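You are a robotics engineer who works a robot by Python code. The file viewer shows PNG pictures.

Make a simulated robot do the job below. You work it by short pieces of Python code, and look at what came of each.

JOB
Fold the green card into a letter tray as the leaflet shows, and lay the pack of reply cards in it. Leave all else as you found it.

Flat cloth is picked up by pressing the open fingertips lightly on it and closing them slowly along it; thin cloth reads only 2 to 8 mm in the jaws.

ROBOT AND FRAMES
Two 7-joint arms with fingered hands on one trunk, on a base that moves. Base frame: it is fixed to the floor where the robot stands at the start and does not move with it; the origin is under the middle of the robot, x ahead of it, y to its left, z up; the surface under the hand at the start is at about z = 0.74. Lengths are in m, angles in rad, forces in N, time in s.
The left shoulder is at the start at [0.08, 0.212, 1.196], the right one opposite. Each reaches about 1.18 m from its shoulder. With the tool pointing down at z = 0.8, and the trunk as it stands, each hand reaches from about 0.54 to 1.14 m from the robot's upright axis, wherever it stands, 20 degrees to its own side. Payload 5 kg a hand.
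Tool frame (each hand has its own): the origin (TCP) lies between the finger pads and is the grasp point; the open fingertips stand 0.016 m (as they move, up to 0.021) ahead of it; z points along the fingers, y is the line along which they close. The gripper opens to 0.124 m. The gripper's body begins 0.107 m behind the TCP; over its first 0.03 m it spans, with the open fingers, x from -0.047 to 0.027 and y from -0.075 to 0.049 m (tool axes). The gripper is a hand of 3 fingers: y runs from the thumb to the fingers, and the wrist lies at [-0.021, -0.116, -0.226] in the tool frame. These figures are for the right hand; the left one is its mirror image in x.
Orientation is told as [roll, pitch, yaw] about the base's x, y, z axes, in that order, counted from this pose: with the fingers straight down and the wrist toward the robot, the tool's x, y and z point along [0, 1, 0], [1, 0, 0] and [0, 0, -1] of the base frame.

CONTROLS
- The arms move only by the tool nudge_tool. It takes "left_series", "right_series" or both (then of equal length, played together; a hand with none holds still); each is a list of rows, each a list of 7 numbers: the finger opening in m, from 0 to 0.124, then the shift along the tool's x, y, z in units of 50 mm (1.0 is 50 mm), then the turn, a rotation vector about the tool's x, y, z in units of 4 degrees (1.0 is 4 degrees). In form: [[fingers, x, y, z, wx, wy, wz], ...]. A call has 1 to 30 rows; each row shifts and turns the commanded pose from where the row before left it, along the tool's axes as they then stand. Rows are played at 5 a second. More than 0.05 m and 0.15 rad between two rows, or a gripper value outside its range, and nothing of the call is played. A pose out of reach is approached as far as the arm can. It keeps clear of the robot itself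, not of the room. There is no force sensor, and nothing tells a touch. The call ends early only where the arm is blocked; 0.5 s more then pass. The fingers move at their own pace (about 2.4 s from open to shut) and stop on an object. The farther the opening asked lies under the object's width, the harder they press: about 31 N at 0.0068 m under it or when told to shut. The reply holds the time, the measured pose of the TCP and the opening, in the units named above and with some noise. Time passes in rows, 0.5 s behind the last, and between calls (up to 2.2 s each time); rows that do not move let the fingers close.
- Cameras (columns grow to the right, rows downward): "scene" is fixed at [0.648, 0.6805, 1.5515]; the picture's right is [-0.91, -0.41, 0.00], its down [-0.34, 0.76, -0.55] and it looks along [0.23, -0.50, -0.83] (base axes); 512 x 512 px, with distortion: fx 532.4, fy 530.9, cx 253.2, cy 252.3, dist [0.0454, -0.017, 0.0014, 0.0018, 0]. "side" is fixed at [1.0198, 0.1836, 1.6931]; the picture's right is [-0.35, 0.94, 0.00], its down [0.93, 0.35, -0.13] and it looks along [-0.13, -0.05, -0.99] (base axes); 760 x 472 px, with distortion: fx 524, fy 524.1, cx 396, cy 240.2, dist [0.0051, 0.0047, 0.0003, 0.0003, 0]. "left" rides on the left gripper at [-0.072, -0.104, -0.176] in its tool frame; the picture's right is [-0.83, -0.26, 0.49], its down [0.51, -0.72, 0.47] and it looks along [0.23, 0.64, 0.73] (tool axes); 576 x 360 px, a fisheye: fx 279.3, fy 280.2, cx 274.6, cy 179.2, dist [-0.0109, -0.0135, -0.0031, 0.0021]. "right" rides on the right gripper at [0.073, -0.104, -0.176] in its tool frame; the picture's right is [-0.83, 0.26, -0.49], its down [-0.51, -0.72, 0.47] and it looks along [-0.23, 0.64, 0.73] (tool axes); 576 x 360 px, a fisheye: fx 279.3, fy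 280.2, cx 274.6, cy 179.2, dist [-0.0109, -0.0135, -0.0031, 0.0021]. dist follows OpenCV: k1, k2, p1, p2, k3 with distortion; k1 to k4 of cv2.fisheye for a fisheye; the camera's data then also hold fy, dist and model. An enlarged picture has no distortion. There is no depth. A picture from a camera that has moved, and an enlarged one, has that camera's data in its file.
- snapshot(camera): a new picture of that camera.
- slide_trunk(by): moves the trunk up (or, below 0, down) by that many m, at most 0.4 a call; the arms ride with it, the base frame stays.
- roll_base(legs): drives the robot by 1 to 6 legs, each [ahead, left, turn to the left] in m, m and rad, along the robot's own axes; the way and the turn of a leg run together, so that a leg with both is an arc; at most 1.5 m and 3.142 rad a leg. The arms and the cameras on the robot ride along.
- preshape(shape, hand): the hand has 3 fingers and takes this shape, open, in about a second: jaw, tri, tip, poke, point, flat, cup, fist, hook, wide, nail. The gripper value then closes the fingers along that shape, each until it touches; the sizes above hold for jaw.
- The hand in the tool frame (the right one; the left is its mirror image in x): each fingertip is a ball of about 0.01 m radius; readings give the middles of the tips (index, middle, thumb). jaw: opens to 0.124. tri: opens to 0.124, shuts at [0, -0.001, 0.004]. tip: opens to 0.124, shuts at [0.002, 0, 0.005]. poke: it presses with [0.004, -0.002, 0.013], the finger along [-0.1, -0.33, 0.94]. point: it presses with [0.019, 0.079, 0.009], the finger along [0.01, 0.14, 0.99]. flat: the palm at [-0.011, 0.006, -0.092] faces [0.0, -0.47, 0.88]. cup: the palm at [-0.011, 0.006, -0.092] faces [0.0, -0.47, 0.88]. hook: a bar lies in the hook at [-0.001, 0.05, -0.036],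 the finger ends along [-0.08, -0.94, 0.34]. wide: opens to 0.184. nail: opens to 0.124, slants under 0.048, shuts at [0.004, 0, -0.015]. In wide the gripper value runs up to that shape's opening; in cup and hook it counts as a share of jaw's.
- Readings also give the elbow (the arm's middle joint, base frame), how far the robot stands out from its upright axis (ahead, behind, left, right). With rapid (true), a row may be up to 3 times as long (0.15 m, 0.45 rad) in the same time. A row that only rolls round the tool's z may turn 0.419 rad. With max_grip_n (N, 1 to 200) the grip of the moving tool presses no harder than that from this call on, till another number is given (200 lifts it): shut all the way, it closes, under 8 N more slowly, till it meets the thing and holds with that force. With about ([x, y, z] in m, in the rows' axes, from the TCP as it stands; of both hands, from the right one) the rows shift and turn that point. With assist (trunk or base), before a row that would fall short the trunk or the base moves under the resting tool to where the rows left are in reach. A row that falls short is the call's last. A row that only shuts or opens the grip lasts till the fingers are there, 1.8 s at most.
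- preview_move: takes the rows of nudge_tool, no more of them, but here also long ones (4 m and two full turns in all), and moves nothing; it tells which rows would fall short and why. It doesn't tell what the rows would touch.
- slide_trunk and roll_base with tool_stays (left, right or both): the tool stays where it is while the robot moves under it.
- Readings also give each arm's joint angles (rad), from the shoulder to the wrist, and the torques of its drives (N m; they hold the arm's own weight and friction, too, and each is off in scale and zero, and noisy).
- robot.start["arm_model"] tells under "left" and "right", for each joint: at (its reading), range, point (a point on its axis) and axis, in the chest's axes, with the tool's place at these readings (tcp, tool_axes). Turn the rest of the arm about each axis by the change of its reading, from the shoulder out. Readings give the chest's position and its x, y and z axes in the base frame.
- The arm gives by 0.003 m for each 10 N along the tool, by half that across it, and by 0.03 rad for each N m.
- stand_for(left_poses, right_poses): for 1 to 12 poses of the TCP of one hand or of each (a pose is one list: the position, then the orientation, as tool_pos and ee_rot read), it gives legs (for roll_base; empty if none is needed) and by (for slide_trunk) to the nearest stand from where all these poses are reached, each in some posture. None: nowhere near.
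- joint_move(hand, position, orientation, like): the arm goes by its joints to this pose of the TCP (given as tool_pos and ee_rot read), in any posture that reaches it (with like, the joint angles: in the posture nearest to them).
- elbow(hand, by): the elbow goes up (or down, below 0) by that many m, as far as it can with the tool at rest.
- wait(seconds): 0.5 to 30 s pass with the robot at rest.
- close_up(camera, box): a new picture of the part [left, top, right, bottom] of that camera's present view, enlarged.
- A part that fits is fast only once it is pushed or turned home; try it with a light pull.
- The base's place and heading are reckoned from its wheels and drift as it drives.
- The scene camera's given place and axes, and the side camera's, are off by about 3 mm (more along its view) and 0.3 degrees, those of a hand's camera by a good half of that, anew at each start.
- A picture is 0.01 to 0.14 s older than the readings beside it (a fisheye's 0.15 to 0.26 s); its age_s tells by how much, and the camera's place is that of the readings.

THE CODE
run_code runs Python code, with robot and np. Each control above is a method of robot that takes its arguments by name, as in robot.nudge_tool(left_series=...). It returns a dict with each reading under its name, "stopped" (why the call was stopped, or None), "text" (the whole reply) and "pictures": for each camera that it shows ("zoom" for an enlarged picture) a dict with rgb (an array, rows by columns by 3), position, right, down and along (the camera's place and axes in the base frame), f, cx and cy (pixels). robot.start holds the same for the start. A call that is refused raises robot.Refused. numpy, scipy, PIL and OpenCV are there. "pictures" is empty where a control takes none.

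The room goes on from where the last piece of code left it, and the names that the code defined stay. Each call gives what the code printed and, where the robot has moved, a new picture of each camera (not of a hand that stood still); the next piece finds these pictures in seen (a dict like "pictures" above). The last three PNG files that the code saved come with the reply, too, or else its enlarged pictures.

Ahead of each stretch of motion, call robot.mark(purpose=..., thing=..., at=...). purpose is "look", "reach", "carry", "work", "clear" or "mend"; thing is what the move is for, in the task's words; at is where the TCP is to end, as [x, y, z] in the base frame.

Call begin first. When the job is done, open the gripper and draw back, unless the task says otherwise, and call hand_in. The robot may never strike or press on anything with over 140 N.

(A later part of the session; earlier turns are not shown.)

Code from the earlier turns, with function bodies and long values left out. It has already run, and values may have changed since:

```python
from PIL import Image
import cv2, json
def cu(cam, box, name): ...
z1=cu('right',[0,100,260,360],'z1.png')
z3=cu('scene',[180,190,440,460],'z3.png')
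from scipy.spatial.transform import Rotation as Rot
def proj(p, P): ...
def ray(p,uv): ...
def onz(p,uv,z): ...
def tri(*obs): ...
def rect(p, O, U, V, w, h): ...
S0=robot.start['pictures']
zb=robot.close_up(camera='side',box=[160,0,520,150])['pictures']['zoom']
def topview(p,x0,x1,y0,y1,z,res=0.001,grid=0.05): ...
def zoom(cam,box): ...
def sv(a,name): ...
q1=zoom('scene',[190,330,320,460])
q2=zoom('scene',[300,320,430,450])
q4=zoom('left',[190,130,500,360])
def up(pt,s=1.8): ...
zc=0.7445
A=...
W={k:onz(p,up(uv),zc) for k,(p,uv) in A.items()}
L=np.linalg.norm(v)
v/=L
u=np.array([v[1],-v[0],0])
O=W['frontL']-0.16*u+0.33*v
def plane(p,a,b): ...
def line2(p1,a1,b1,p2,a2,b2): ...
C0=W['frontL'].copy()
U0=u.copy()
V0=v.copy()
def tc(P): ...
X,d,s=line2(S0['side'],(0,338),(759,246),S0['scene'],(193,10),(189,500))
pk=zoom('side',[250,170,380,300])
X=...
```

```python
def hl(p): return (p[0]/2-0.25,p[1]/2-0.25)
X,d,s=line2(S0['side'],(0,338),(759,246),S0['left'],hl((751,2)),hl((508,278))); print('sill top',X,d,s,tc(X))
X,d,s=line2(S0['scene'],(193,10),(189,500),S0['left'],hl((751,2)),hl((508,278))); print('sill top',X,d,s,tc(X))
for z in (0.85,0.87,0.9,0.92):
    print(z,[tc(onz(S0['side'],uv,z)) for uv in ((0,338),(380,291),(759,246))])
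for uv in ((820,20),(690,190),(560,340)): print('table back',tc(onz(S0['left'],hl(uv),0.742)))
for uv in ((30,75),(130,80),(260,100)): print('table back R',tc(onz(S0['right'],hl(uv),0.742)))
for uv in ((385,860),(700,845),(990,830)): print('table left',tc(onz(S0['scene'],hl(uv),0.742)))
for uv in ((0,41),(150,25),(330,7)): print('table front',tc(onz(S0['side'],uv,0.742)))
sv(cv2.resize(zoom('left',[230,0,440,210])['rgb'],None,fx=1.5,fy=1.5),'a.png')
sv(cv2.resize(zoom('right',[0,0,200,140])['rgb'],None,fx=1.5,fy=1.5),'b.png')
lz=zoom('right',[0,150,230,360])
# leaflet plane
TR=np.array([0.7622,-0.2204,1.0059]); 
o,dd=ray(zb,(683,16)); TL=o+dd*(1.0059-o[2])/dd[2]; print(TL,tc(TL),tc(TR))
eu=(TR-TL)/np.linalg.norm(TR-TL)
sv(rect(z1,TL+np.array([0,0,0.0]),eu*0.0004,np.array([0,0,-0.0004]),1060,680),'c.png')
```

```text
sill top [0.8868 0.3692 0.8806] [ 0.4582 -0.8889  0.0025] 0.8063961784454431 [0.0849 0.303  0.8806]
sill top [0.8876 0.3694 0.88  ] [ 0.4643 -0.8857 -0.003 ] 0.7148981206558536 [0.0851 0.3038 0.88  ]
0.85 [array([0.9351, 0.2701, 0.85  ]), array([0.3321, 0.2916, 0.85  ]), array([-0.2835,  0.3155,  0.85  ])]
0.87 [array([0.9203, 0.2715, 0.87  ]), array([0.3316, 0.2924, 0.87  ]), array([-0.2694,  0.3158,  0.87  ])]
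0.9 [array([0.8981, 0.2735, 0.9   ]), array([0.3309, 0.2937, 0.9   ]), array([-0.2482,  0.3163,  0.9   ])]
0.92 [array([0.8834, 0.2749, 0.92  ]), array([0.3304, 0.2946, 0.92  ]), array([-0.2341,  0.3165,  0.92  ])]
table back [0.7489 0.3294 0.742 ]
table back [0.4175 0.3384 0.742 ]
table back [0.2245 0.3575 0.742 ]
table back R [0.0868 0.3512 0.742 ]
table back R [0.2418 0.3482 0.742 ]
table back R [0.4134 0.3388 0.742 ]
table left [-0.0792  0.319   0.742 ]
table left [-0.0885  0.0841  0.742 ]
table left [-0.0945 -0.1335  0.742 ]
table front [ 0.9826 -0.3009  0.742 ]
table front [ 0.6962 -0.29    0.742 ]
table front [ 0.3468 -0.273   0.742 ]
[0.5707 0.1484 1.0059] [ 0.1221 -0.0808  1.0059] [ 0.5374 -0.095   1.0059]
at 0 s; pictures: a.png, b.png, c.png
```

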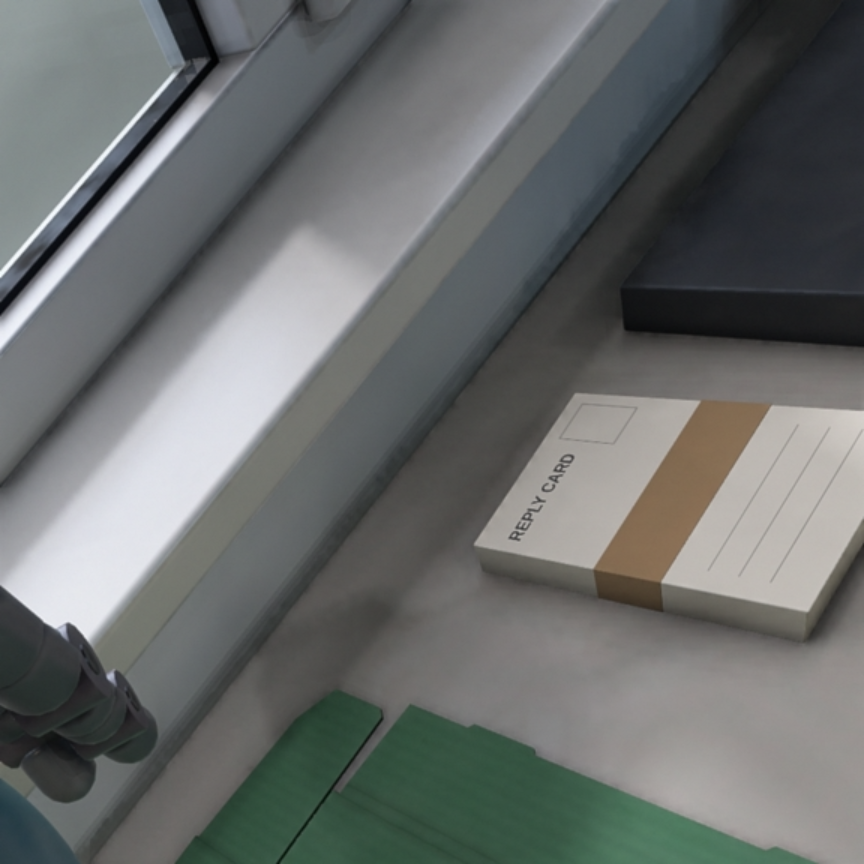

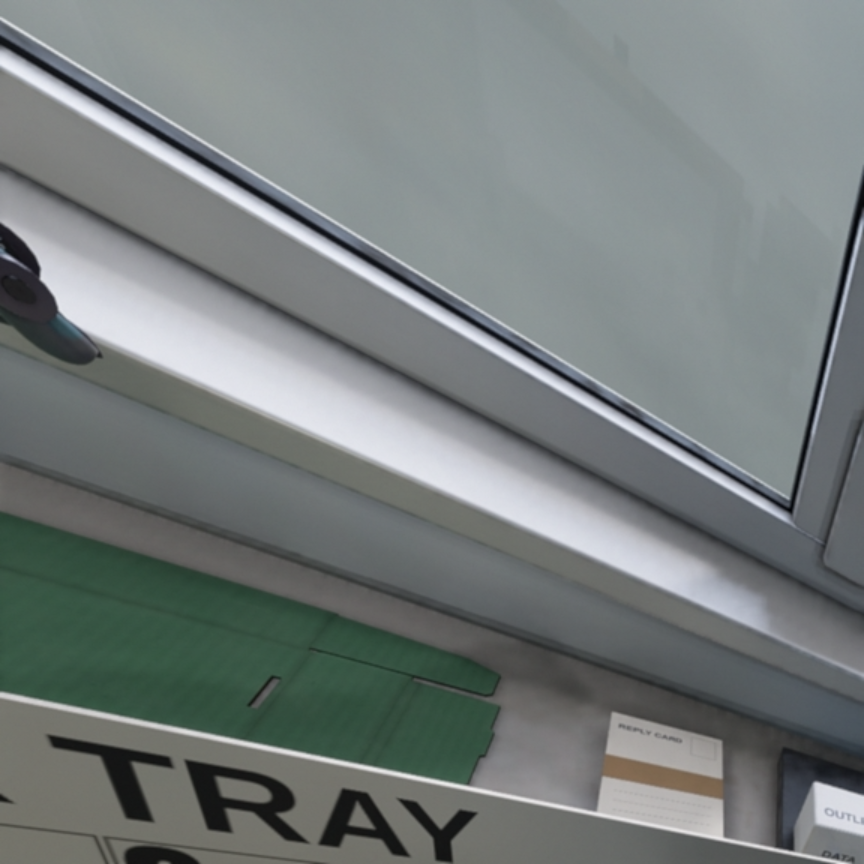

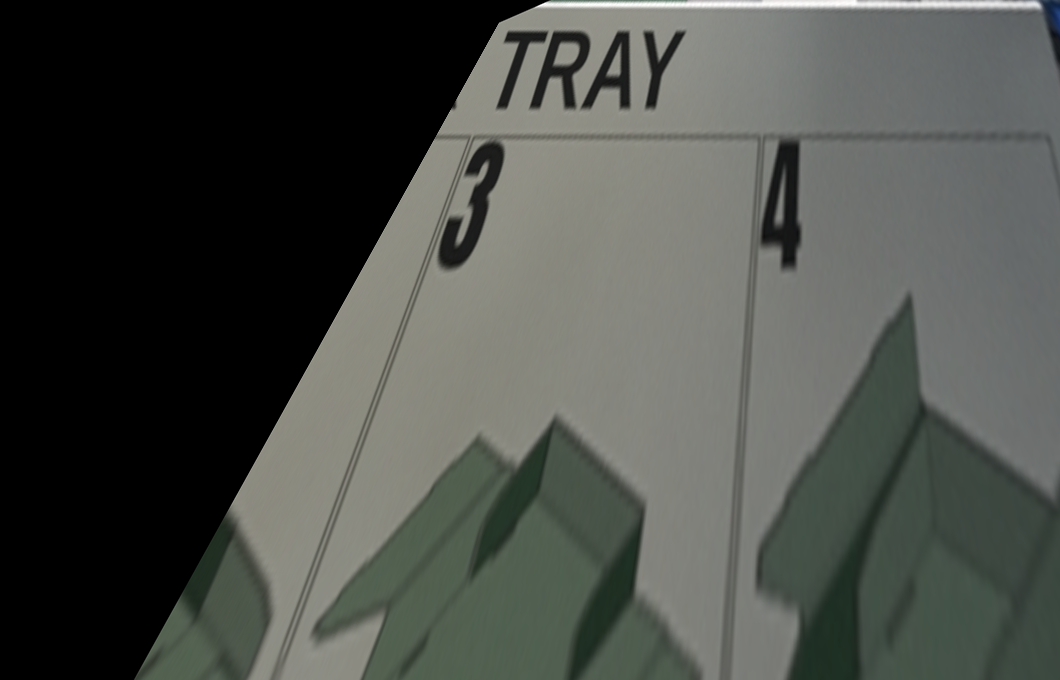

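```python
AM=robot.start['arm_model']
def fk(hand,q,chest):
    m=AM[hand]; cp,cR=chest
    R=np.eye(3); t=np.zeros(3); pts=[]; axs=[]
    for i in range(7):
        a=np.array(m['axis'][i]); a=a/np.linalg.norm(a); p=np.array(m['point'][i])
        pts.append(R@p+t); axs.append(R@a)
        Ri=Rot.from_rotvec(a*(q[i]-m['at'][i])).as_matrix()
        t=R@(p-Ri@p)+t; R=R@Ri
    P=R@np.array(m['tcp'])+t; Rt=R@np.array(m['tool_axes']).T
    return cp+cR@P, cR@Rt, np.array([cp+cR@x for x in pts]), np.array([cR@x for x in axs])
def chest_of(r): return np.array(r['chest position']), np.array(r['chest axes']).T
R00=np.array([[0,1,0],[1,0,0],[0,0,-1.]]).T
def rpy2R(e): return Rot.from_euler('xyz',e).as_matrix()@R00
def R2rpy(R): return Rot.from_matrix(R@R00.T).as_euler('xyz')
st=robot.start
for h in ('left','right'):
    P,R,pts,axs=fk(h,st[h+'_joint angles'],chest_of(st)); print(h,P,st[h+'_tool_pos'],R2rpy(R)); print(pts); print((pts-P)@R); print(axs@R)
for uv in ((115,495),(0,485),(263,487),(240,575),(40,570)):
    print(uv,onz(z1,uv,0.0),onz(z1,uv,0.1))
sv(zoom('side',[620,0,760,240]),'a.png')
for uv in ((731,66),(759,50),(752,180)): print([tc(onz(S0['side'],uv,z)) for z in (0,0.3,0.5)])
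e=zoom('left',[400,260,480,340]); sv(cv2.resize(e['rgb'],None,fx=1.6,fy=1.6,interpolation=cv2.INTER_CUBIC),'b.png')
e2=zoom('left',[430,190,510,270]); sv(cv2.resize(e2['rgb'],None,fx=1.6,fy=1.6,interpolation=cv2.INTER_CUBIC),'c.png')
```

```text
left [0.7734 0.2451 0.9316] [0.7735, 0.2452, 0.9321] [-0.001   0.0005  0.0005]
[[0.0806 0.1275 1.1963]
 [0.0806 0.2113 1.1963]
 [0.1571 0.2489 1.0809]
 [0.366  0.3337 0.8306]
 [0.4789 0.3175 0.9215]
 [0.6578 0.2667 1.1572]
 [0.6908 0.2666 1.1133]]
[[-0.1175 -0.6931 -0.2642]
 [-0.0337 -0.693  -0.2643]
 [ 0.004  -0.6165 -0.1489]
 [ 0.0889 -0.4074  0.1012]
 [ 0.0726 -0.2945  0.0102]
 [ 0.0214 -0.1158 -0.2255]
 [ 0.0214 -0.0827 -0.1816]]
[[-1.     -0.0005  0.001 ]
 [-0.0009  0.8331 -0.553 ]
 [-0.2625 -0.5338 -0.8038]
 [-0.9615  0.0739  0.2649]
 [ 0.1706 -0.5953  0.7852]
 [-0.9842 -0.1414  0.1066]
 [ 0.     -0.6018 -0.7986]]
right [ 0.726  -0.271   0.9688] [0.7261, -0.2718, 0.9694] [0.0004 0.0002 0.0006]
[[ 0.0806 -0.1284  1.1963]
 [ 0.0806 -0.2121  1.1963]
 [ 0.1444 -0.3301  1.1453]
 [ 0.3253 -0.5917  1.0345]
 [ 0.4363 -0.5094  1.0808]
 [ 0.6103 -0.2925  1.1944]
 [ 0.6433 -0.2925  1.1505]]
[[ 0.1431 -0.6454 -0.2273]
 [ 0.0594 -0.6454 -0.2273]
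 [-0.0586 -0.5817 -0.1763]
 [-0.3204 -0.4009 -0.0658]
 [-0.2381 -0.2899 -0.112 ]
 [-0.0213 -0.1158 -0.2255]
 [-0.0213 -0.0827 -0.1816]]
[[-1.     -0.0006 -0.0005]
 [ 0.0001 -0.625   0.7806]
 [-0.8224  0.444   0.3556]
 [-0.424  -0.0616 -0.9036]
 [ 0.7218  0.5797 -0.3781]
 [ 0.6913 -0.577   0.435 ]
 [-0.      0.6018  0.7986]]
(115, 495) [ 0.1106 -0.0952  0.    ] [ 0.1553 -0.1042  0.1   ]
(0, 485) [0.1115 0.0971 0.    ] [0.1561 0.0713 0.1   ]
(263, 487) [ 0.1366 -0.3852  0.    ] [ 0.179  -0.3688  0.1   ]
(240, 575) [ 0.0281 -0.424   0.    ] [ 0.08   -0.4043  0.1   ]
(40, 570) [ 0.0309 -0.0608  0.    ] [ 0.0825 -0.0728  0.1   ]
[array([-0.9429, -0.312 ,  0.    ]), array([-0.7206, -0.1986,  0.3   ]), array([-0.5723, -0.123 ,  0.5   ])]
[array([-1.05  , -0.3528,  0.    ]), array([-0.8087, -0.2322,  0.3   ]), array([-0.6478, -0.1518,  0.5   ])]
[array([-0.9157,  0.0861,  0.    ]), array([-0.6982,  0.1289,  0.3   ]), array([-0.5532,  0.1574,  0.5   ])]
at 0 s; pictures: a.png, b.png, c.png
```

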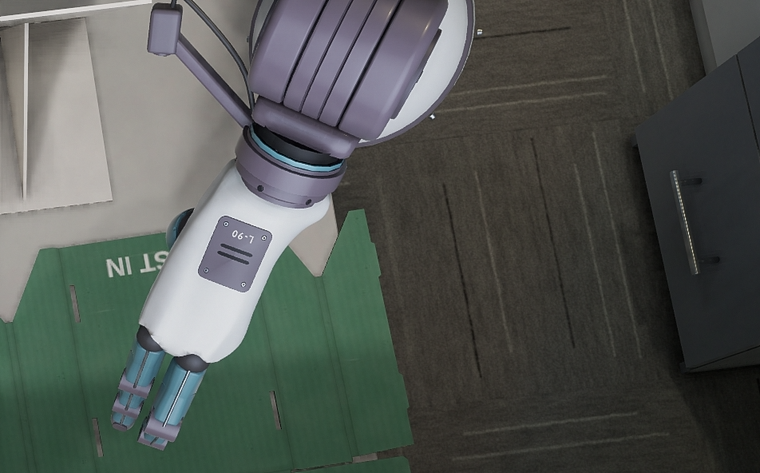

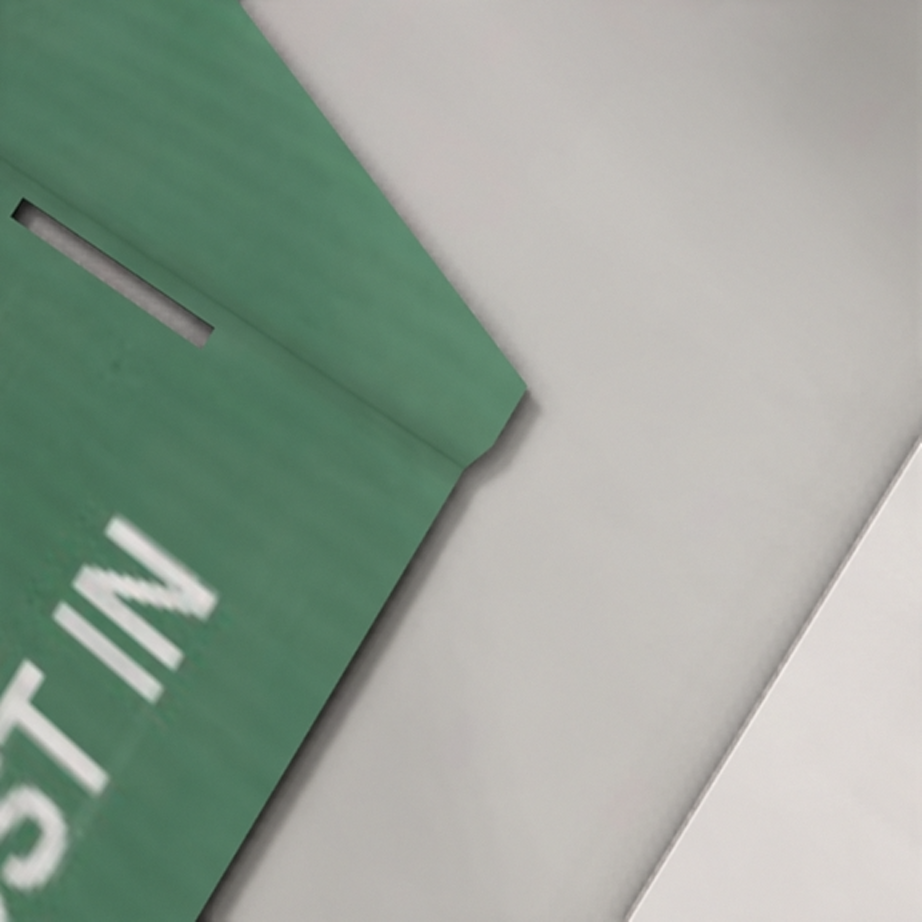

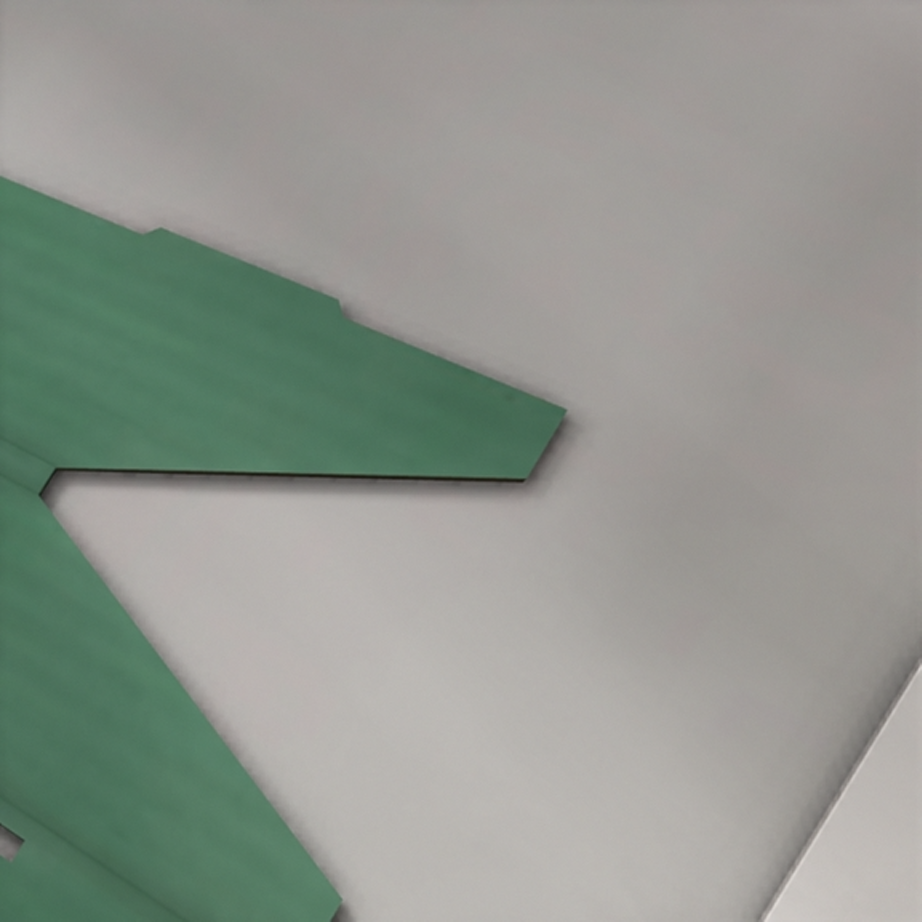

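```python
from scipy.optimize import least_squares
ZC=0.744
RK=np.array([U0,V0,[0,0,1.]]).T; OK_=np.array([C0[0],C0[1],ZC])
def K2B(p): return OK_+RK@np.array(p,float)
def B2K(p): return (np.array(p,float)-OK_)@RK
def RZ(a): return Rot.from_euler('z',a,degrees=True).as_matrix()
def RX(a): return Rot.from_euler('x',a,degrees=True).as_matrix()
def RY(a): return Rot.from_euler('y',a,degrees=True).as_matrix()
def Rdown(az,pitch=0,roll=0):
    # az: direction of tool y (deg from +u, ccw); pitch>0: fingers point forward along y; roll about heading
    R=np.array([[0,1,0],[1,0,0],[0,0,-1.]]).T
    return RZ(az)@RX(roll)@RY(-pitch)@R
def chest_at(uK,vK,headK,dz=0):
    # robot at (u,v), heading headK (deg from +u); chest pose in K
    R=RZ(headK); cp=np.array([uK,vK,0])+R@np.array([0.066,0,1.2064+dz-ZC]); return cp,R@np.array(robot.start['chest axes']).T
def ik(hand,P,R,chest,q0,wq=0.003,elbow_z=None):
    lo,hi=np.array(AM[hand]['range']).T
    def f(q):
        p,r,pts,_=fk(hand,q,chest)
        e=[(p-P)*10,Rot.from_matrix(r@R.T).as_rotvec()*2,wq*(q-q0)]
        if elbow_z is not None: e.append([0.3*(pts[3][2]-elbow_z)])
        return np.concatenate(e)
    s=least_squares(f,np.clip(q0,lo+0.031,hi-0.031),bounds=(lo+0.03,hi-0.03),xtol=1e-6,ftol=1e-6)
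    p,r,pts,_=fk(hand,s.x,chest)
    return s.x,np.linalg.norm(p-P),np.linalg.norm(Rot.from_matrix(r@R.T).as_rotvec()),pts
# room, in a table frame turned -2 deg against K
RT=RZ(-1.95)
def sdbox(P,lo,hi):
    lo=np.array(lo);hi=np.array(hi); d=np.maximum(lo-P,P-hi); return np.linalg.norm(np.maximum(d,0),axis=-1)+np.minimum(d.max(-1),0)
def room(P):
    Q=P@RT
    o={}
    o['table']=sdbox(Q,[-0.091,-0.262,-0.035],[1.5,0.35,-0.003])
    o['sill']=sdbox(Q,[-2,0.305,0.10],[2,0.6,0.137])
    o['wall']=np.minimum(sdbox(Q,[-2,0.352,-1],[2,0.6,0.12]),sdbox(Q,[-2,0.44,-1],[2,0.6,2]))
    a=np.radians(30.0); Rl=RX(-30.0); L=(Q-np.array([0,-0.226,0.0]))@Rl
    o['leaflet']=sdbox(L,[0.122,-0.003,0],[0.543,0.003,0.305])
    o['rib']=np.minimum(sdbox(Q,[0.195,-0.2,0],[0.205,-0.05,0.15]),sdbox(Q,[0.455,-0.2,0],[0.465,-0.05,0.15]))
    o['outlet']=np.minimum(sdbox(Q,[0.585,0.09,0],[1.2,0.2,0.115]),sdbox(Q,[0.56,0.09,0],[1.3,0.34,0.025]))
    o['pack']=sdbox(P,[0.383,0.10,0],[0.493,0.252,0.018])
    o['cab']=sdbox(Q,[-1.5,-0.6,-1],[-0.88,0.3,0.5])
    return o
def seg(a,b,r,n=6): return [np.r_[np.array(a)+(np.array(b)-np.array(a))*t,r] for t in np.linspace(0,1,n)]
def hand_sph(hand,P,R,g=0.0):
    s=1 if hand=='right' else -1
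    S=[[-0.021,-0.116,-0.226,0.066]]+seg([-0.021,-0.09,-0.19],[-0.021,-0.06,-0.15],0.04,3)
    S+=seg([-0.012,-0.04,-0.13],[-0.003,0.015,-0.08],0.033,4)+[[0.078,-0.112,-0.187,0.026]]+seg([0,-0.08,-0.18],[0.07,-0.11,-0.19],0.012,4)
    yf=0.0105+g/2
    for x in (0.009,-0.016):
        S+=seg([x,0.04,-0.065],[x,0.042+g*0.3,-0.03],0.012,3)+seg([x,0.042+g*0.3,-0.03],[x,yf,0.005],0.0105,4)
    S+=seg([0,-0.045,-0.1],[0,-0.035-g*0.3,-0.04],0.018,3)+seg([0,-0.035-g*0.3,-0.04],[0,-yf,0.004],0.0105,4)
    S=np.array(S,float); S[:,0]*=s
    return np.c_[P+S[:,:3]@R.T,S[:,3]]
def arm_sph(pts):
    w=pts[5]; e=pts[3]; d=(w-pts[4])/np.linalg.norm(w-pts[4])
    return np.array(seg(pts[1],e,0.075,7)+seg(e,pts[4],0.075,3)+seg(pts[4],w-0.11*d,0.078,5))
def clear(S,skip=()):
    o=room(S[:,:3]); return {k:round(float((v-S[:,3]).min()),3) for k,v in o.items() if k not in skip and (v-S[:,3]).min()<0.05}
def ss(A,B): return float((np.linalg.norm(A[:,None,:3]-B[None,:,:3],axis=2)-A[:,None,3]-B[None,:,3]).min())
def Rpalm(a): 
    z=np.array([np.cos(np.radians(a)),np.sin(np.radians(a)),0]); y=np.array([0,0,-1.]); return np.array([np.cross(y,z),y,z]).T
def about(P,R,c,Rr): return np.array(c)+Rr@(np.array(P)-np.array(c)), Rr@R
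def path_ik(hand,poses,chest,q0,n=5,ez=None,show=True):
    q=np.array(q0,float); p0,r0,_,_=fk(hand,q,chest); out=[]
    for name,P,R in poses:
        dv=Rot.from_matrix(R@r0.T).as_rotvec(); worst={}
        for t in np.linspace(0,1,n+1)[1:]:
            Pi=p0+(np.array(P)-p0)*t; Ri=Rot.from_rotvec(dv*t).as_matrix()@r0
            q,e1,e2,pts=ik(hand,Pi,Ri,chest,q,wq=0.02,elbow_z=ez)
            c=clear(np.vstack([arm_sph(pts),hand_sph(hand,Pi,Ri)]))
            for k in c: worst[k]=min(worst.get(k,1),c[k])
        if show: print(name,'q',np.round(q,2),'err %.3f %.3f'%(e1,e2),'elbow',np.round(pts[3],2),worst)
        p0,r0=np.array(P),R; out.append(q.copy())
    return out
Pe=np.array([-0.097,0.265,0]); hb=[0,0.2445,0]
LP=[('pre',Pe+[-0.05,-0.013,0],Rpalm(15)),('pinch',Pe,Rpalm(15))]+[('roll%d'%a,*about(Pe,Rpalm(15),hb,RX(a))) for a in (45,90,120)]
LP+=[('ear0',np.array([-0.07,0.27,0.035]),Rdown(45,25)),('ear1',np.array([0.0,0.17,0.035]),Rdown(20,10)),('wing',np.array([-0.12,0.14,-0.01]),Rdown(0,55)),('inner',np.array([0.0,0.14,0.03]),Rdown(0,0))]
RP=[('up',np.array([0.4,-0.0,0.33]),Rdown(110)),('hold',np.array([0.1,0.16,0.016]),Rdown(150,10)),('ear',np.array([0.25,0.27,0.035]),Rdown(140,25)),('wing',np.array([0.3,0.14,0.01]),Rdown(180,45)),('inner',np.array([0.18,0.14,0.03]),Rdown(180,0)),('pack',np.array([0.44,0.176,0.016]),Rdown(180,0))]
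for stand in ((-0.03,-0.65,90),(0.03,-0.58,90)):
    ch=chest_at(*stand); print(stand)
    path_ik('left',LP,ch,st['left_joint angles']); path_ik('right',RP,ch,st['right_joint angles'],ez=0.52)
```

```text
(-0.03, -0.65, 90)
pre q [ 1.27 -0.21  0.7   1.1   0.33 -1.79  1.47] err 0.000 0.000 elbow [-0.17 -0.23  0.12] {'table': 0.045, 'sill': 0.012}
pinch q [ 1.28 -0.25  0.68  1.07  0.31 -1.72  1.5 ] err 0.000 0.000 elbow [-0.14 -0.22  0.13] {'table': -0.005, 'sill': -0.003, 'wall': 0.044}
roll45 q [ 1.15 -0.31  0.73  1.18  0.68 -1.42  0.77] err 0.000 0.000 elbow [-0.12 -0.28  0.09] {'table': -0.005, 'sill': 0.016}
roll90 q [ 1.2  -0.24  0.86  0.86  1.17 -1.42 -0.18] err 0.000 0.000 elbow [-0.15 -0.26  0.1 ] {'table': -0.005}
roll120 q [ 1.4   0.01  0.91  0.16  1.35 -1.58 -0.98] err 0.003 0.020 elbow [-0.28 -0.19  0.16] {'table': 0.001}
ear0 q [ 1.12 -0.25  0.3   1.37  0.53 -1.28 -1.02] err 0.000 0.000 elbow [-0.13 -0.28  0.09] {'table': 0.007, 'sill': 0.003, 'wall': 0.043}
ear1 q [ 1.12 -0.24  0.1   1.43  0.51 -1.67 -1.07] err 0.000 0.000 elbow [-0.13 -0.28  0.08] {'table': 0.02, 'sill': 0.021}
wing q [ 1.18 -0.07  0.52  0.93  1.22 -1.94 -1.64] err 0.000 0.000 elbow [-0.23 -0.25  0.09] {'table': -0.009}
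inner q [ 1.18 -0.18 -0.04  1.35  0.55 -1.87 -1.23] err 0.000 0.000 elbow [-0.16 -0.25  0.1 ] {'table': -0.011}
up q [ 2.94  1.46 -2.23  2.02 -1.55  1.06 -2.92] err 0.000 0.000 elbow [ 0.65 -0.5   0.5 ] {}
hold q [ 2.35  0.58 -2.54  1.54 -2.74 -0.24 -1.87] err 0.000 0.001 elbow [ 0.43 -0.16  0.52] {'leaflet': 0.031, 'table': 0.003}
ear q [ 2.23  0.68 -2.54  1.18 -2.35 -0.57 -2.19] err 0.000 0.000 elbow [ 0.47 -0.18  0.47] {'table': 0.006, 'leaflet': 0.037, 'sill': -0.006, 'wall': 0.033}
wing q [ 1.93  0.63 -2.54  0.69 -2.51 -1.63 -2.31] err 0.000 0.002 elbow [ 0.45 -0.18  0.36] {'table': -0.008, 'sill': 0.02, 'leaflet': -0.043, 'outlet': -0.017, 'pack': -0.004, 'rib': 0.036}
inner q [ 2.3   0.67 -2.54  1.39 -2.83 -0.68 -2.21] err 0.018 0.336 elbow [ 0.46 -0.18  0.5 ] {'table': -0.003, 'leaflet': -0.006, 'outlet': 0.023, 'pack': 0.026}
pack q [ 1.81  0.51 -2.54  0.06 -2.83 -1.71 -2.11] err 0.018 0.249 elbow [ 0.4  -0.16  0.3 ] {'table': 0.004, 'leaflet': -0.048, 'pack': -0.017, 'outlet': 0.041}
(0.03, -0.58, 90)
pre q [ 1.11 -0.12  0.6   1.32  0.54 -1.91  1.55] err 0.000 0.000 elbow [-0.14 -0.21  0.07] {'sill': 0.012, 'table': 0.01}
pinch q [ 1.11 -0.18  0.56  1.32  0.5  -1.85  1.57] err 0.000 0.000 elbow [-0.12 -0.21  0.07] {'table': -0.005, 'sill': -0.003, 'wall': 0.044}
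roll45 q [ 0.98 -0.24  0.63  1.39  0.84 -1.51  0.87] err 0.000 0.000 elbow [-0.09 -0.26  0.04] {'table': -0.033, 'sill': 0.016}
roll90 q [ 1.03 -0.22  0.75  1.12  1.3  -1.49 -0.04] err 0.000 0.000 elbow [-0.1  -0.25  0.05] {'table': -0.042}
roll120 q [ 1.15 -0.11  0.8   0.74  1.51 -1.7  -0.66] err 0.000 0.000 elbow [-0.15 -0.2   0.08] {'table': -0.029}
ear0 q [ 0.97 -0.13  0.23  1.6   0.66 -1.36 -0.93] err 0.000 0.000 elbow [-0.13 -0.26  0.04] {'table': -0.025, 'sill': 0.003, 'wall': 0.043}
ear1 q [ 0.98 -0.09  0.02  1.67  0.68 -1.73 -0.97] err 0.000 0.000 elbow [-0.14 -0.26  0.04] {'table': -0.023, 'sill': 0.021}
wing q [ 1.01  0.01  0.44  1.17  1.43 -1.98 -1.51] err 0.000 0.000 elbow [-0.2  -0.25  0.04] {'table': -0.013}
inner q [ 1.04 -0.02 -0.11  1.61  0.73 -1.93 -1.12] err 0.000 0.000 elbow [-0.17 -0.23  0.05] {'table': -0.011}
up q [ 2.94  1.54 -2.16  2.25 -1.64  1.14 -2.74] err 0.000 0.000 elbow [ 0.72 -0.45  0.47] {}
hold q [ 2.36  0.59 -2.5   1.76 -1.94 -0.05 -2.68] err 0.000 0.001 elbow [ 0.49 -0.09  0.53] {'leaflet': 0.036, 'table': 0.003}
ear q [ 2.3   0.74 -2.54  1.49 -2.1  -0.4  -2.51] err 0.000 0.000 elbow [ 0.55 -0.13  0.5 ] {'table': 0.006, 'sill': -0.006, 'wall': 0.033}
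wing q [ 2.08  0.76 -2.54  1.16 -2.59 -1.36 -2.44] err 0.000 0.001 elbow [ 0.56 -0.14  0.41] {'table': -0.008, 'sill': 0.02, 'leaflet': 0.01, 'outlet': -0.017, 'pack': -0.004}
inner q [ 2.36  0.7  -2.54  1.69 -2.83 -0.4  -2.24] err 0.018 0.304 elbow [ 0.53 -0.12  0.52] {'table': -0.003, 'leaflet': 0.028, 'outlet': 0.023, 'pack': 0.026}
pack q [ 2.13  0.81 -2.54  0.98 -2.83 -1.21 -2.29] err 0.031 0.437 elbow [ 0.57 -0.15  0.43] {'table': 0.004, 'leaflet': 0.033, 'pack': -0.017, 'outlet': 0.035}
at 0 s; pictures: none, as the robot has not moved
```

```python
sh=np.array([-0.03,-0.025,0])
Pe=np.array([-0.085,0.268,0])+sh; hb=np.array([0,0.2445,0])+sh
LP=[('pre',Pe+[-0.05,-0.013,0],Rpalm(15)),('pinch',Pe,Rpalm(15))]+[('roll%d'%a,*about(Pe,Rpalm(15),hb,RX(a))) for a in (45,90,120)]
LP+=[('ear0',sh+[-0.07,0.27,0.035],Rdown(45,25)),('ear1',sh+[0.0,0.17,0.035],Rdown(30,15)),('wing',sh+[-0.12,0.14,-0.01],Rdown(15,50)),('inner',sh+[0.0,0.14,0.03],Rdown(10,0))]
RP=[('hold',sh+[0.12,0.14,0.016],Rdown(150,15)),('ear',sh+[0.25,0.27,0.035],Rdown(140,25)),('wing',sh+[0.3,0.14,0.01],Rdown(165,40)),('inner',sh+[0.18,0.14,0.03],Rdown(170,0)),('pack',np.array([0.44,0.176,0.016]),Rdown(90,0)),('pack180',np.array([0.44,0.176,0.016]),Rdown(180,0))]
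for stand in ((-0.05,-0.58,85,0),(-0.02,-0.58,90,0),(-0.08,-0.55,85,0.05)):
    ch=chest_at(*stand); print(stand)
    path_ik('left',LP,ch,st['left_joint angles'],ez=0.2); 
    qq=ik('right',RP[0][1],RP[0][2],ch,[2.3,0.7,-2.3,1.7,0,0.5,0],elbow_z=0.48)[0]
    path_ik('right',RP,ch,qq,ez=0.48)
def campose(hand,P,R,base=None):
    # P,R in base frame
    p0=S0[hand]; P0=np.array(st[hand+'_tool_pos']); R0_=rpy2R(st[hand+'_ee_rot']); T=R@R0_.T
    p=dict(p0); p['position']=P+T@(p0['position']-P0)
    for k in ('right','down','along'): p[k]=T@p0[k]
    return p
LC=np.array([K2B(x) for x in ([0.122,-0.081,0.262],[0.537,-0.095,0.262],[0.532,-0.243,0],[0.117,-0.23,0])])
for P,az,pi in (([0.45,-0.17,0.33],115,0),([0.45,-0.17,0.33],130,0),([0.5,-0.17,0.33],130,0),([0.45,-0.2,0.33],110,-10),([0.5,-0.17,0.33],140,0)):
    c=campose('right',K2B(P),RK@Rdown(az,pi)); print(P,az,B2K(c['position']),np.round(proj(c,LC)).tolist())
print(B2K(st['right_tool_pos']),B2K(st['left_tool_pos']))
print(robot.preview_move(right_series=[[0.1,0,0,-2,0,0,-10]])['text'])
```

```text
(-0.05, -0.58, 85, 0)
pre q [ 1.14  0.85 -0.84  1.49  1.81 -0.87  2.02] err 0.000 0.000 elbow [-0.58 -0.24  0.19] {'sill': 0.029}
pinch q [ 1.24  0.81 -0.99  1.48  1.82 -0.79  2.07] err 0.000 0.000 elbow [-0.56 -0.21  0.2 ] {'sill': 0.02, 'table': 0.012}
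roll45 q [ 1.09  0.83 -0.99  1.54  2.35 -0.25  0.89] err 0.000 0.000 elbow [-0.57 -0.25  0.17] {'table': 0.012, 'sill': 0.039}
roll90 q [ 0.84  0.53 -0.53  1.3   2.83 -0.67 -0.48] err 0.000 0.001 elbow [-0.47 -0.3   0.06] {'table': 0.013}
roll120 q [ 0.92  0.38 -0.42  1.    2.83 -1.15 -0.95] err 0.000 0.001 elbow [-0.4  -0.26  0.05] {'table': 0.016}
ear0 q [ 1.23  0.8  -0.92  1.73  0.97 -0.52  0.05] err 0.000 0.000 elbow [-0.56 -0.21  0.2 ] {'table': 0.019, 'sill': 0.028}
ear1 q [ 1.28  0.77 -1.01  1.87  1.09 -0.76 -0.08] err 0.000 0.000 elbow [-0.54 -0.19  0.2 ] {'table': 0.02, 'sill': 0.045}
wing q [ 0.98  0.93 -0.88  1.58  2.78 -0.73 -1.93] err 0.000 0.000 elbow [-0.61 -0.29  0.19] {'table': 0.001}
inner q [ 1.37  0.67 -1.    1.78  1.3  -1.14 -0.44] err 0.000 0.000 elbow [-0.5  -0.15  0.2 ] {'table': -0.001}
hold q [ 2.25  0.75 -2.35  1.82  0.16  0.07  1.3 ] err 0.000 0.000 elbow [ 0.51 -0.18  0.48] {'table': 0.002, 'leaflet': -0.005, 'rib': 0.006}
ear q [ 2.22  0.78 -2.38  1.46  0.68  0.38  0.88] err 0.000 0.000 elbow [ 0.52 -0.19  0.47] {'table': 0.005, 'leaflet': -0.001, 'rib': 0.023, 'sill': 0.018}
wing q [ 2.16  0.85 -2.54  1.36  0.59  1.07  0.68] err 0.000 0.000 elbow [ 0.54 -0.21  0.44] {'table': -0.007, 'sill': 0.045, 'leaflet': -0.04, 'rib': 0.024, 'outlet': 0.02, 'pack': 0.027}
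inner q [ 2.29  0.73 -2.29  1.68 -0.73  0.55  1.96] err 0.000 0.000 elbow [ 0.5  -0.17  0.5 ] {'table': -0.002, 'leaflet': -0.023, 'rib': 0.035}
pack q [ 2.38  0.97 -2.54  1.49 -0.94  0.22  2.97] err 0.014 0.225 elbow [ 0.58 -0.27  0.5 ] {'table': 0.004, 'leaflet': 0.006, 'pack': -0.017}
pack180 q [ 2.22  0.76 -2.42  1.02 -0.3   1.14  1.17] err 0.000 0.000 elbow [ 0.51 -0.18  0.47] {'table': 0.004, 'leaflet': 0.008, 'pack': -0.017}
(-0.02, -0.58, 90, 0)
pre q [ 1.22  0.78 -0.91  1.42  1.84 -0.92  1.96] err 0.000 0.000 elbow [-0.55 -0.25  0.19] {'sill': 0.035}
pinch q [ 1.31  0.74 -1.05  1.41  1.85 -0.84  2.01] err 0.000 0.000 elbow [-0.53 -0.22  0.2 ] {'sill': 0.02, 'table': 0.012}
roll45 q [ 1.18  0.78 -1.08  1.48  2.42 -0.31  0.82] err 0.000 0.000 elbow [-0.55 -0.26  0.17] {'table': 0.012, 'sill': 0.039}
roll90 q [ 0.92  0.51 -0.62  1.23  2.83 -0.71 -0.46] err 0.000 0.001 elbow [-0.45 -0.31  0.07] {'table': 0.013}
roll120 q [ 1.    0.34 -0.5   0.91  2.83 -1.2  -0.94] err 0.000 0.001 elbow [-0.38 -0.26  0.06] {'table': 0.016}
ear0 q [ 1.29  0.75 -0.99  1.68  1.08 -0.51 -0.07] err 0.000 0.000 elbow [-0.54 -0.23  0.2 ] {'table': 0.019, 'sill': 0.028}
ear1 q [ 1.33  0.72 -1.05  1.82  1.16 -0.76 -0.17] err 0.000 0.000 elbow [-0.52 -0.21  0.2 ] {'table': 0.02, 'sill': 0.045}
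wing q [ 1.1   0.88 -0.99  1.52  2.78 -0.79 -1.91] err 0.000 0.000 elbow [-0.58 -0.3   0.19] {'table': 0.001}
inner q [ 1.4   0.61 -1.04  1.74  1.33 -1.16 -0.51] err 0.000 0.000 elbow [-0.48 -0.17  0.2 ] {'table': -0.001}
hold q [ 2.25  0.83 -2.35  1.88  0.73  0.    0.73] err 0.000 0.000 elbow [ 0.53 -0.16  0.48] {'table': 0.002, 'leaflet': 0.001, 'rib': 0.006}
ear q [ 2.26  0.87 -2.42  1.55  0.82  0.33  0.74] err 0.000 0.000 elbow [ 0.54 -0.17  0.48] {'table': 0.005, 'leaflet': 0.008, 'rib': 0.023, 'sill': 0.018}
wing q [ 2.18  0.96 -2.54  1.45  0.58  1.    0.65] err 0.000 0.000 elbow [ 0.57 -0.2   0.45] {'table': -0.007, 'sill': 0.045, 'leaflet': -0.034, 'rib': 0.026, 'outlet': 0.02, 'pack': 0.027}
inner q [ 2.32  0.81 -2.32  1.74 -0.81  0.5   2.06] err 0.000 0.000 elbow [ 0.52 -0.15  0.5 ] {'table': -0.002, 'leaflet': -0.019, 'rib': 0.039}
pack q [ 2.41  1.1  -2.54  1.54 -0.98  0.23  2.97] err 0.017 0.273 elbow [ 0.61 -0.26  0.5 ] {'table': 0.004, 'leaflet': 0.009, 'pack': -0.017}
pack180 q [ 2.24  0.91 -2.38  1.15 -0.4   1.07  1.25] err 0.000 0.000 elbow [ 0.55 -0.18  0.47] {'table': 0.004, 'leaflet': 0.013, 'pack': -0.017}
(-0.08, -0.55, 85, 0.05)
pre q [ 0.99  0.76 -0.72  1.51  1.67 -0.88  2.03] err 0.000 0.000 elbow [-0.58 -0.24  0.19] {'sill': 0.019}
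pinch q [ 1.1   0.73 -0.88  1.49  1.67 -0.79  2.09] err 0.000 0.000 elbow [-0.56 -0.2   0.2 ] {'sill': 0.02, 'table': 0.012}
roll45 q [ 0.95  0.74 -0.88  1.52  2.2  -0.26  0.9 ] err 0.000 0.000 elbow [-0.57 -0.25  0.17] {'table': 0.012, 'sill': 0.039}
roll90 q [ 0.79  0.46 -0.52  1.26  2.83 -0.7  -0.57] err 0.000 0.001 elbow [-0.47 -0.29  0.09] {'table': 0.013}
roll120 q [ 0.89  0.33 -0.44  0.94  2.83 -1.19 -1.04] err 0.000 0.000 elbow [-0.4  -0.24  0.09] {'table': 0.016}
ear0 q [ 1.08  0.72 -0.83  1.74  0.83 -0.54  0.05] err 0.000 0.000 elbow [-0.56 -0.21  0.19] {'table': 0.019, 'sill': 0.028}
ear1 q [ 1.15  0.69 -0.95  1.87  0.95 -0.77 -0.06] err 0.000 0.000 elbow [-0.55 -0.18  0.2 ] {'table': 0.02, 'sill': 0.045}
wing q [ 0.84  0.83 -0.77  1.57  2.64 -0.73 -1.91] err 0.000 0.000 elbow [-0.61 -0.29  0.19] {'table': 0.001}
inner q [ 1.23  0.59 -0.95  1.79  1.16 -1.15 -0.43] err 0.000 0.000 elbow [-0.5  -0.14  0.2 ] {'table': -0.001}
hold q [ 2.12  0.84 -2.28  1.82 -0.08  0.07  1.41] err 0.000 0.000 elbow [ 0.51 -0.18  0.48] {'table': 0.002, 'leaflet': -0.006, 'rib': 0.006}
ear q [ 2.06  0.87 -2.23  1.45  0.49  0.38  0.92] err 0.000 0.000 elbow [ 0.51 -0.19  0.47] {'table': 0.005, 'leaflet': -0.004, 'rib': 0.023, 'sill': 0.018}
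wing q [ 2.06  0.87 -2.54  1.3   0.58  1.13  0.62] err 0.000 0.000 elbow [ 0.52 -0.19  0.46] {'table': -0.007, 'sill': 0.045, 'leaflet': -0.03, 'rib': 0.026, 'outlet': 0.02, 'pack': 0.027}
inner q [ 2.15  0.83 -2.19  1.7  -0.89  0.56  1.99] err 0.000 0.000 elbow [ 0.5  -0.17  0.5 ] {'table': -0.002, 'leaflet': -0.012, 'rib': 0.04}
pack q [ 2.31  1.02 -2.54  1.49 -0.99  0.15  2.97] err 0.012 0.191 elbow [ 0.56 -0.25  0.53] {'table': 0.004, 'leaflet': 0.012, 'pack': -0.017}
pack180 q [ 2.07  0.85 -2.23  1.   -0.45  1.15  1.17] err 0.000 0.000 elbow [ 0.51 -0.18  0.47] {'table': 0.004, 'leaflet': 0.008, 'pack': -0.017}
[0.45, -0.17, 0.33] 115 [ 0.4273 -0.2959  0.5043] [[147.0, 35.0], [334.0, 274.0], [188.0, 351.0], [66.0, 165.0]]
[0.45, -0.17, 0.33] 130 [ 0.4606 -0.2975  0.5043] [[200.0, 39.0], [333.0, 299.0], [172.0, 349.0], [101.0, 145.0]]
[0.5, -0.17, 0.33] 130 [ 0.5106 -0.2975  0.5043] [[191.0, 23.0], [312.0, 261.0], [158.0, 324.0], [97.0, 127.0]]
[0.45, -0.2, 0.33] 110 [ 0.4055 -0.2935  0.5198] [[155.0, 8.0], [351.0, 238.0], [213.0, 311.0], [83.0, 141.0]]
[0.5, -0.17, 0.33] 140 [ 0.5326 -0.2937  0.5043] [[227.0, 32.0], [313.0, 274.0], [152.0, 318.0], [124.0, 120.0]]
[ 0.5644 -0.1516  0.2254] [0.1373 0.1434 0.1881]
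right hand would fall short: row 1 (row 1: joint 7 at its end (1 is at the shoulder); short by 0.008 m and 0.07 rad; another posture of the arm reaches the last pose; with assist the robot looks for a place from which the rows are in reach)
right fingertips at the last pose, as now bent (base frame): [[0.774, -0.218, 1.065], [0.791, -0.237, 1.064], [0.671, -0.317, 1.067]]
at 0 s; pictures: scene, side
```

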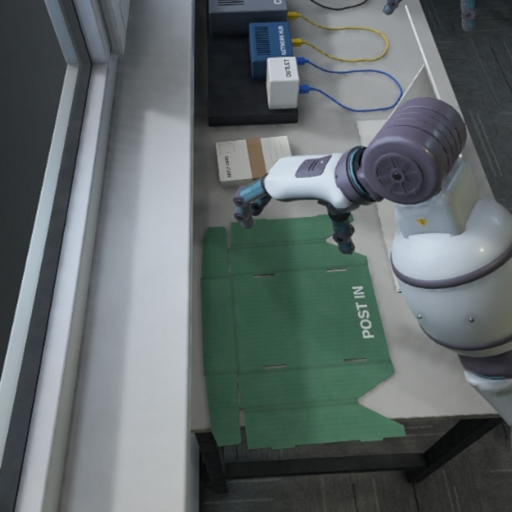

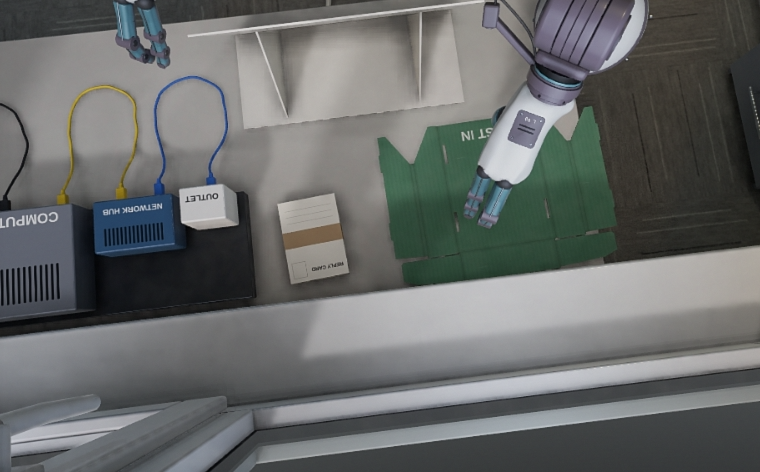

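```python
def draw_sph(p,S,scale=2):
    im=cv2.resize(p['rgb'],None,fx=scale,fy=scale,interpolation=cv2.INTER_CUBIC).copy()
    for s in S:
        dist=(s[:3]-p['position'])@p['along']
        if dist<0.05: continue
        c=proj(p,s[:3])[0]; r=p['f']*s[3]/dist
        if abs(c).max()<3000: cv2.circle(im,(int((c[0]+.5)*scale),int((c[1]+.5)*scale)),int(r*scale),(255,60,0),1)
    return im
P,R,pts,_=fk('left',st['left_joint angles'],chest_of(st))
S=np.vstack([arm_sph(pts),hand_sph('left',P,R,0.124)])
sv(draw_sph(S0['scene'],S),'a.png'); sv(draw_sph(S0['side'],S,1.6),'b.png')
for stand in ((-0.05,-0.57,87,0),(-0.05,-0.57,87,0.1)):
  ch=chest_at(*stand); print(stand)
  for roll in (0,15,25):
    RP=[('hold',sh+[0.12,0.14,0.016],Rdown(160,15,roll)),('ear',sh+[0.25,0.27,0.035],Rdown(160,20,0)),('wing',sh+[0.3,0.16,0.03],Rdown(175,30,roll)),('inner',sh+[0.18,0.14,0.03],Rdown(180,0,roll)),('pack180',np.array([0.44,0.176,0.016]),Rdown(180,0)),('packin',sh+[0.09,0.14,0.02],Rdown(180,0))]
    qq=ik('right',RP[0][1],RP[0][2],ch,[2.3,0.7,-2.3,1.7,0,0.5,1],elbow_z=0.55)[0]
    print('roll',roll); path_ik('right',RP,ch,qq,ez=0.56+stand[3]/2,n=2)
```

```text
(-0.05, -0.57, 87, 0)
roll 0
hold q [ 2.36  0.7  -2.54  1.79  0.52  0.27  0.9 ] err 0.000 0.000 elbow [ 0.48 -0.14  0.52] {'table': 0.002, 'leaflet': 0.03, 'rib': 0.023}
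ear q [ 2.28  0.68 -2.54  1.29  0.39  0.74  1.07] err 0.000 0.000 elbow [ 0.47 -0.13  0.49] {'table': 0.011, 'sill': 0.019}
wing q [ 2.24  0.84 -2.54  1.34  0.31  1.07  0.87] err 0.000 0.000 elbow [ 0.53 -0.18  0.47] {'table': 0.014, 'leaflet': 0.021}
inner q [ 2.43  0.65 -2.54  1.67 -0.33  0.57  1.52] err 0.000 0.000 elbow [ 0.46 -0.13  0.55] {'table': 0.016}
pack180 q [ 2.28  0.8  -2.54  1.09 -0.23  1.1   1.13] err 0.000 0.000 elbow [ 0.51 -0.17  0.49] {'table': 0.004, 'pack': -0.017}
packin q [ 2.41  0.49 -2.53  1.68 -0.23  0.46  1.54] err 0.000 0.000 elbow [ 0.39 -0.09  0.56] {'table': 0.006}
roll 15
hold q [ 2.33  0.65 -2.54  1.64  0.32  0.52  1.32] err 0.000 0.000 elbow [ 0.46 -0.12  0.51] {'table': 0.002}
ear q [ 2.28  0.68 -2.54  1.29  0.39  0.74  1.07] err 0.000 0.000 elbow [ 0.47 -0.13  0.49] {'table': 0.011, 'sill': 0.019}
wing q [ 2.19  0.76 -2.54  1.2   0.3   1.22  1.13] err 0.000 0.000 elbow [ 0.5  -0.15  0.46] {'table': 0.014, 'sill': 0.048, 'leaflet': 0.033, 'outlet': 0.046, 'pack': 0.049}
inner q [ 2.37  0.55 -2.54  1.47 -0.21  0.87  1.59] err 0.000 0.000 elbow [ 0.42 -0.1   0.54] {'table': 0.014}
pack180 q [ 2.28  0.8  -2.54  1.09 -0.23  1.1   1.13] err 0.000 0.000 elbow [ 0.51 -0.17  0.49] {'table': 0.004, 'pack': -0.017}
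packin q [ 2.41  0.49 -2.53  1.68 -0.23  0.46  1.54] err 0.000 0.000 elbow [ 0.39 -0.09  0.56] {'table': 0.006}
roll 25
hold q [ 2.29  0.61 -2.54  1.53  0.3   0.69  1.48] err 0.000 0.000 elbow [ 0.44 -0.11  0.5 ] {'table': -0.0}
ear q [ 2.28  0.68 -2.54  1.29  0.39  0.74  1.07] err 0.000 0.000 elbow [ 0.47 -0.13  0.49] {'table': 0.011, 'sill': 0.019}
wing q [ 2.15  0.71 -2.54  1.1   0.31  1.33  1.29] err 0.000 0.001 elbow [ 0.48 -0.14  0.44] {'table': 0.015, 'sill': 0.03, 'leaflet': 0.037, 'outlet': 0.042, 'pack': 0.046}
inner q [ 2.31  0.49 -2.54  1.33 -0.15  1.07  1.65] err 0.000 0.000 elbow [ 0.39 -0.08  0.51] {'table': 0.011, 'sill': 0.029}
pack180 q [ 2.28  0.8  -2.54  1.09 -0.23  1.1   1.13] err 0.000 0.000 elbow [ 0.51 -0.17  0.49] {'table': 0.004, 'pack': -0.017}
packin q [ 2.41  0.49 -2.53  1.68 -0.23  0.46  1.54] err 0.000 0.000 elbow [ 0.39 -0.09  0.56] {'table': 0.006}
(-0.05, -0.57, 87, 0.1)
roll 0
hold q [ 2.18  0.63 -2.54  1.65  0.79  0.33  0.57] err 0.000 0.000 elbow [ 0.45 -0.11  0.55] {'table': 0.002, 'leaflet': 0.044, 'rib': 0.023}
ear q [ 2.1   0.6  -2.54  1.13  0.51  0.78  0.92] err 0.000 0.000 elbow [ 0.44 -0.11  0.52] {'table': 0.011, 'sill': 0.019}
wing q [ 2.05  0.74 -2.54  1.16  0.42  1.12  0.73] err 0.000 0.001 elbow [ 0.49 -0.15  0.5 ] {'table': 0.014, 'leaflet': 0.042}
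inner q [ 2.25  0.59 -2.54  1.55 -0.22  0.51  1.35] err 0.000 0.000 elbow [ 0.44 -0.1   0.59] {'table': 0.016}
pack180 q [ 2.09  0.72 -2.54  0.93 -0.11  1.07  1.  ] err 0.000 0.001 elbow [ 0.49 -0.14  0.52] {'table': 0.004, 'pack': -0.017}
packin q [ 2.24  0.44 -2.54  1.56 -0.13  0.41  1.38] err 0.000 0.000 elbow [ 0.38 -0.07  0.58] {'table': 0.006}
roll 15
hold q [ 2.15  0.58 -2.54  1.49  0.46  0.55  1.12] err 0.000 0.000 elbow [ 0.43 -0.1   0.54] {'table': 0.002}
ear q [ 2.1   0.6  -2.54  1.13  0.51  0.78  0.92] err 0.000 0.000 elbow [ 0.44 -0.11  0.52] {'table': 0.011, 'sill': 0.019}
wing q [ 1.99  0.66 -2.54  1.    0.39  1.28  1.02] err 0.000 0.001 elbow [ 0.46 -0.13  0.48] {'table': 0.014, 'sill': 0.048, 'outlet': 0.046, 'pack': 0.049}
inner q [ 2.2   0.5  -2.54  1.35 -0.16  0.83  1.48] err 0.000 0.000 elbow [ 0.4  -0.08  0.56] {'table': 0.014}
pack180 q [ 2.09  0.72 -2.54  0.93 -0.11  1.07  1.  ] err 0.000 0.001 elbow [ 0.49 -0.14  0.52] {'table': 0.004, 'pack': -0.017}
packin q [ 2.24  0.44 -2.54  1.56 -0.13  0.41  1.38] err 0.000 0.000 elbow [ 0.38 -0.07  0.58] {'table': 0.006}
roll 25
hold q [ 2.11  0.54 -2.54  1.37  0.4   0.72  1.33] err 0.000 0.000 elbow [ 0.42 -0.09  0.53] {'table': -0.0}
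ear q [ 2.1   0.6  -2.54  1.13  0.51  0.78  0.92] err 0.000 0.000 elbow [ 0.44 -0.11  0.52] {'table': 0.011, 'sill': 0.019}
wing q [ 1.94  0.61 -2.54  0.87  0.39  1.4   1.2 ] err 0.000 0.001 elbow [ 0.44 -0.12  0.46] {'table': 0.015, 'sill': 0.03, 'outlet': 0.042, 'pack': 0.046}
inner q [ 2.14  0.43 -2.54  1.18 -0.12  1.04  1.55] err 0.000 0.000 elbow [ 0.37 -0.06  0.54] {'table': 0.011, 'sill': 0.029}
pack180 q [ 2.09  0.72 -2.54  0.93 -0.11  1.08  1.  ] err 0.000 0.001 elbow [ 0.49 -0.14  0.52] {'table': 0.004, 'pack': -0.017}
packin q [ 2.24  0.44 -2.54  1.56 -0.13  0.41  1.38] err 0.000 0.000 elbow [ 0.38 -0.07  0.58] {'table': 0.006}
at 0 s; pictures: a.png, b.png
```

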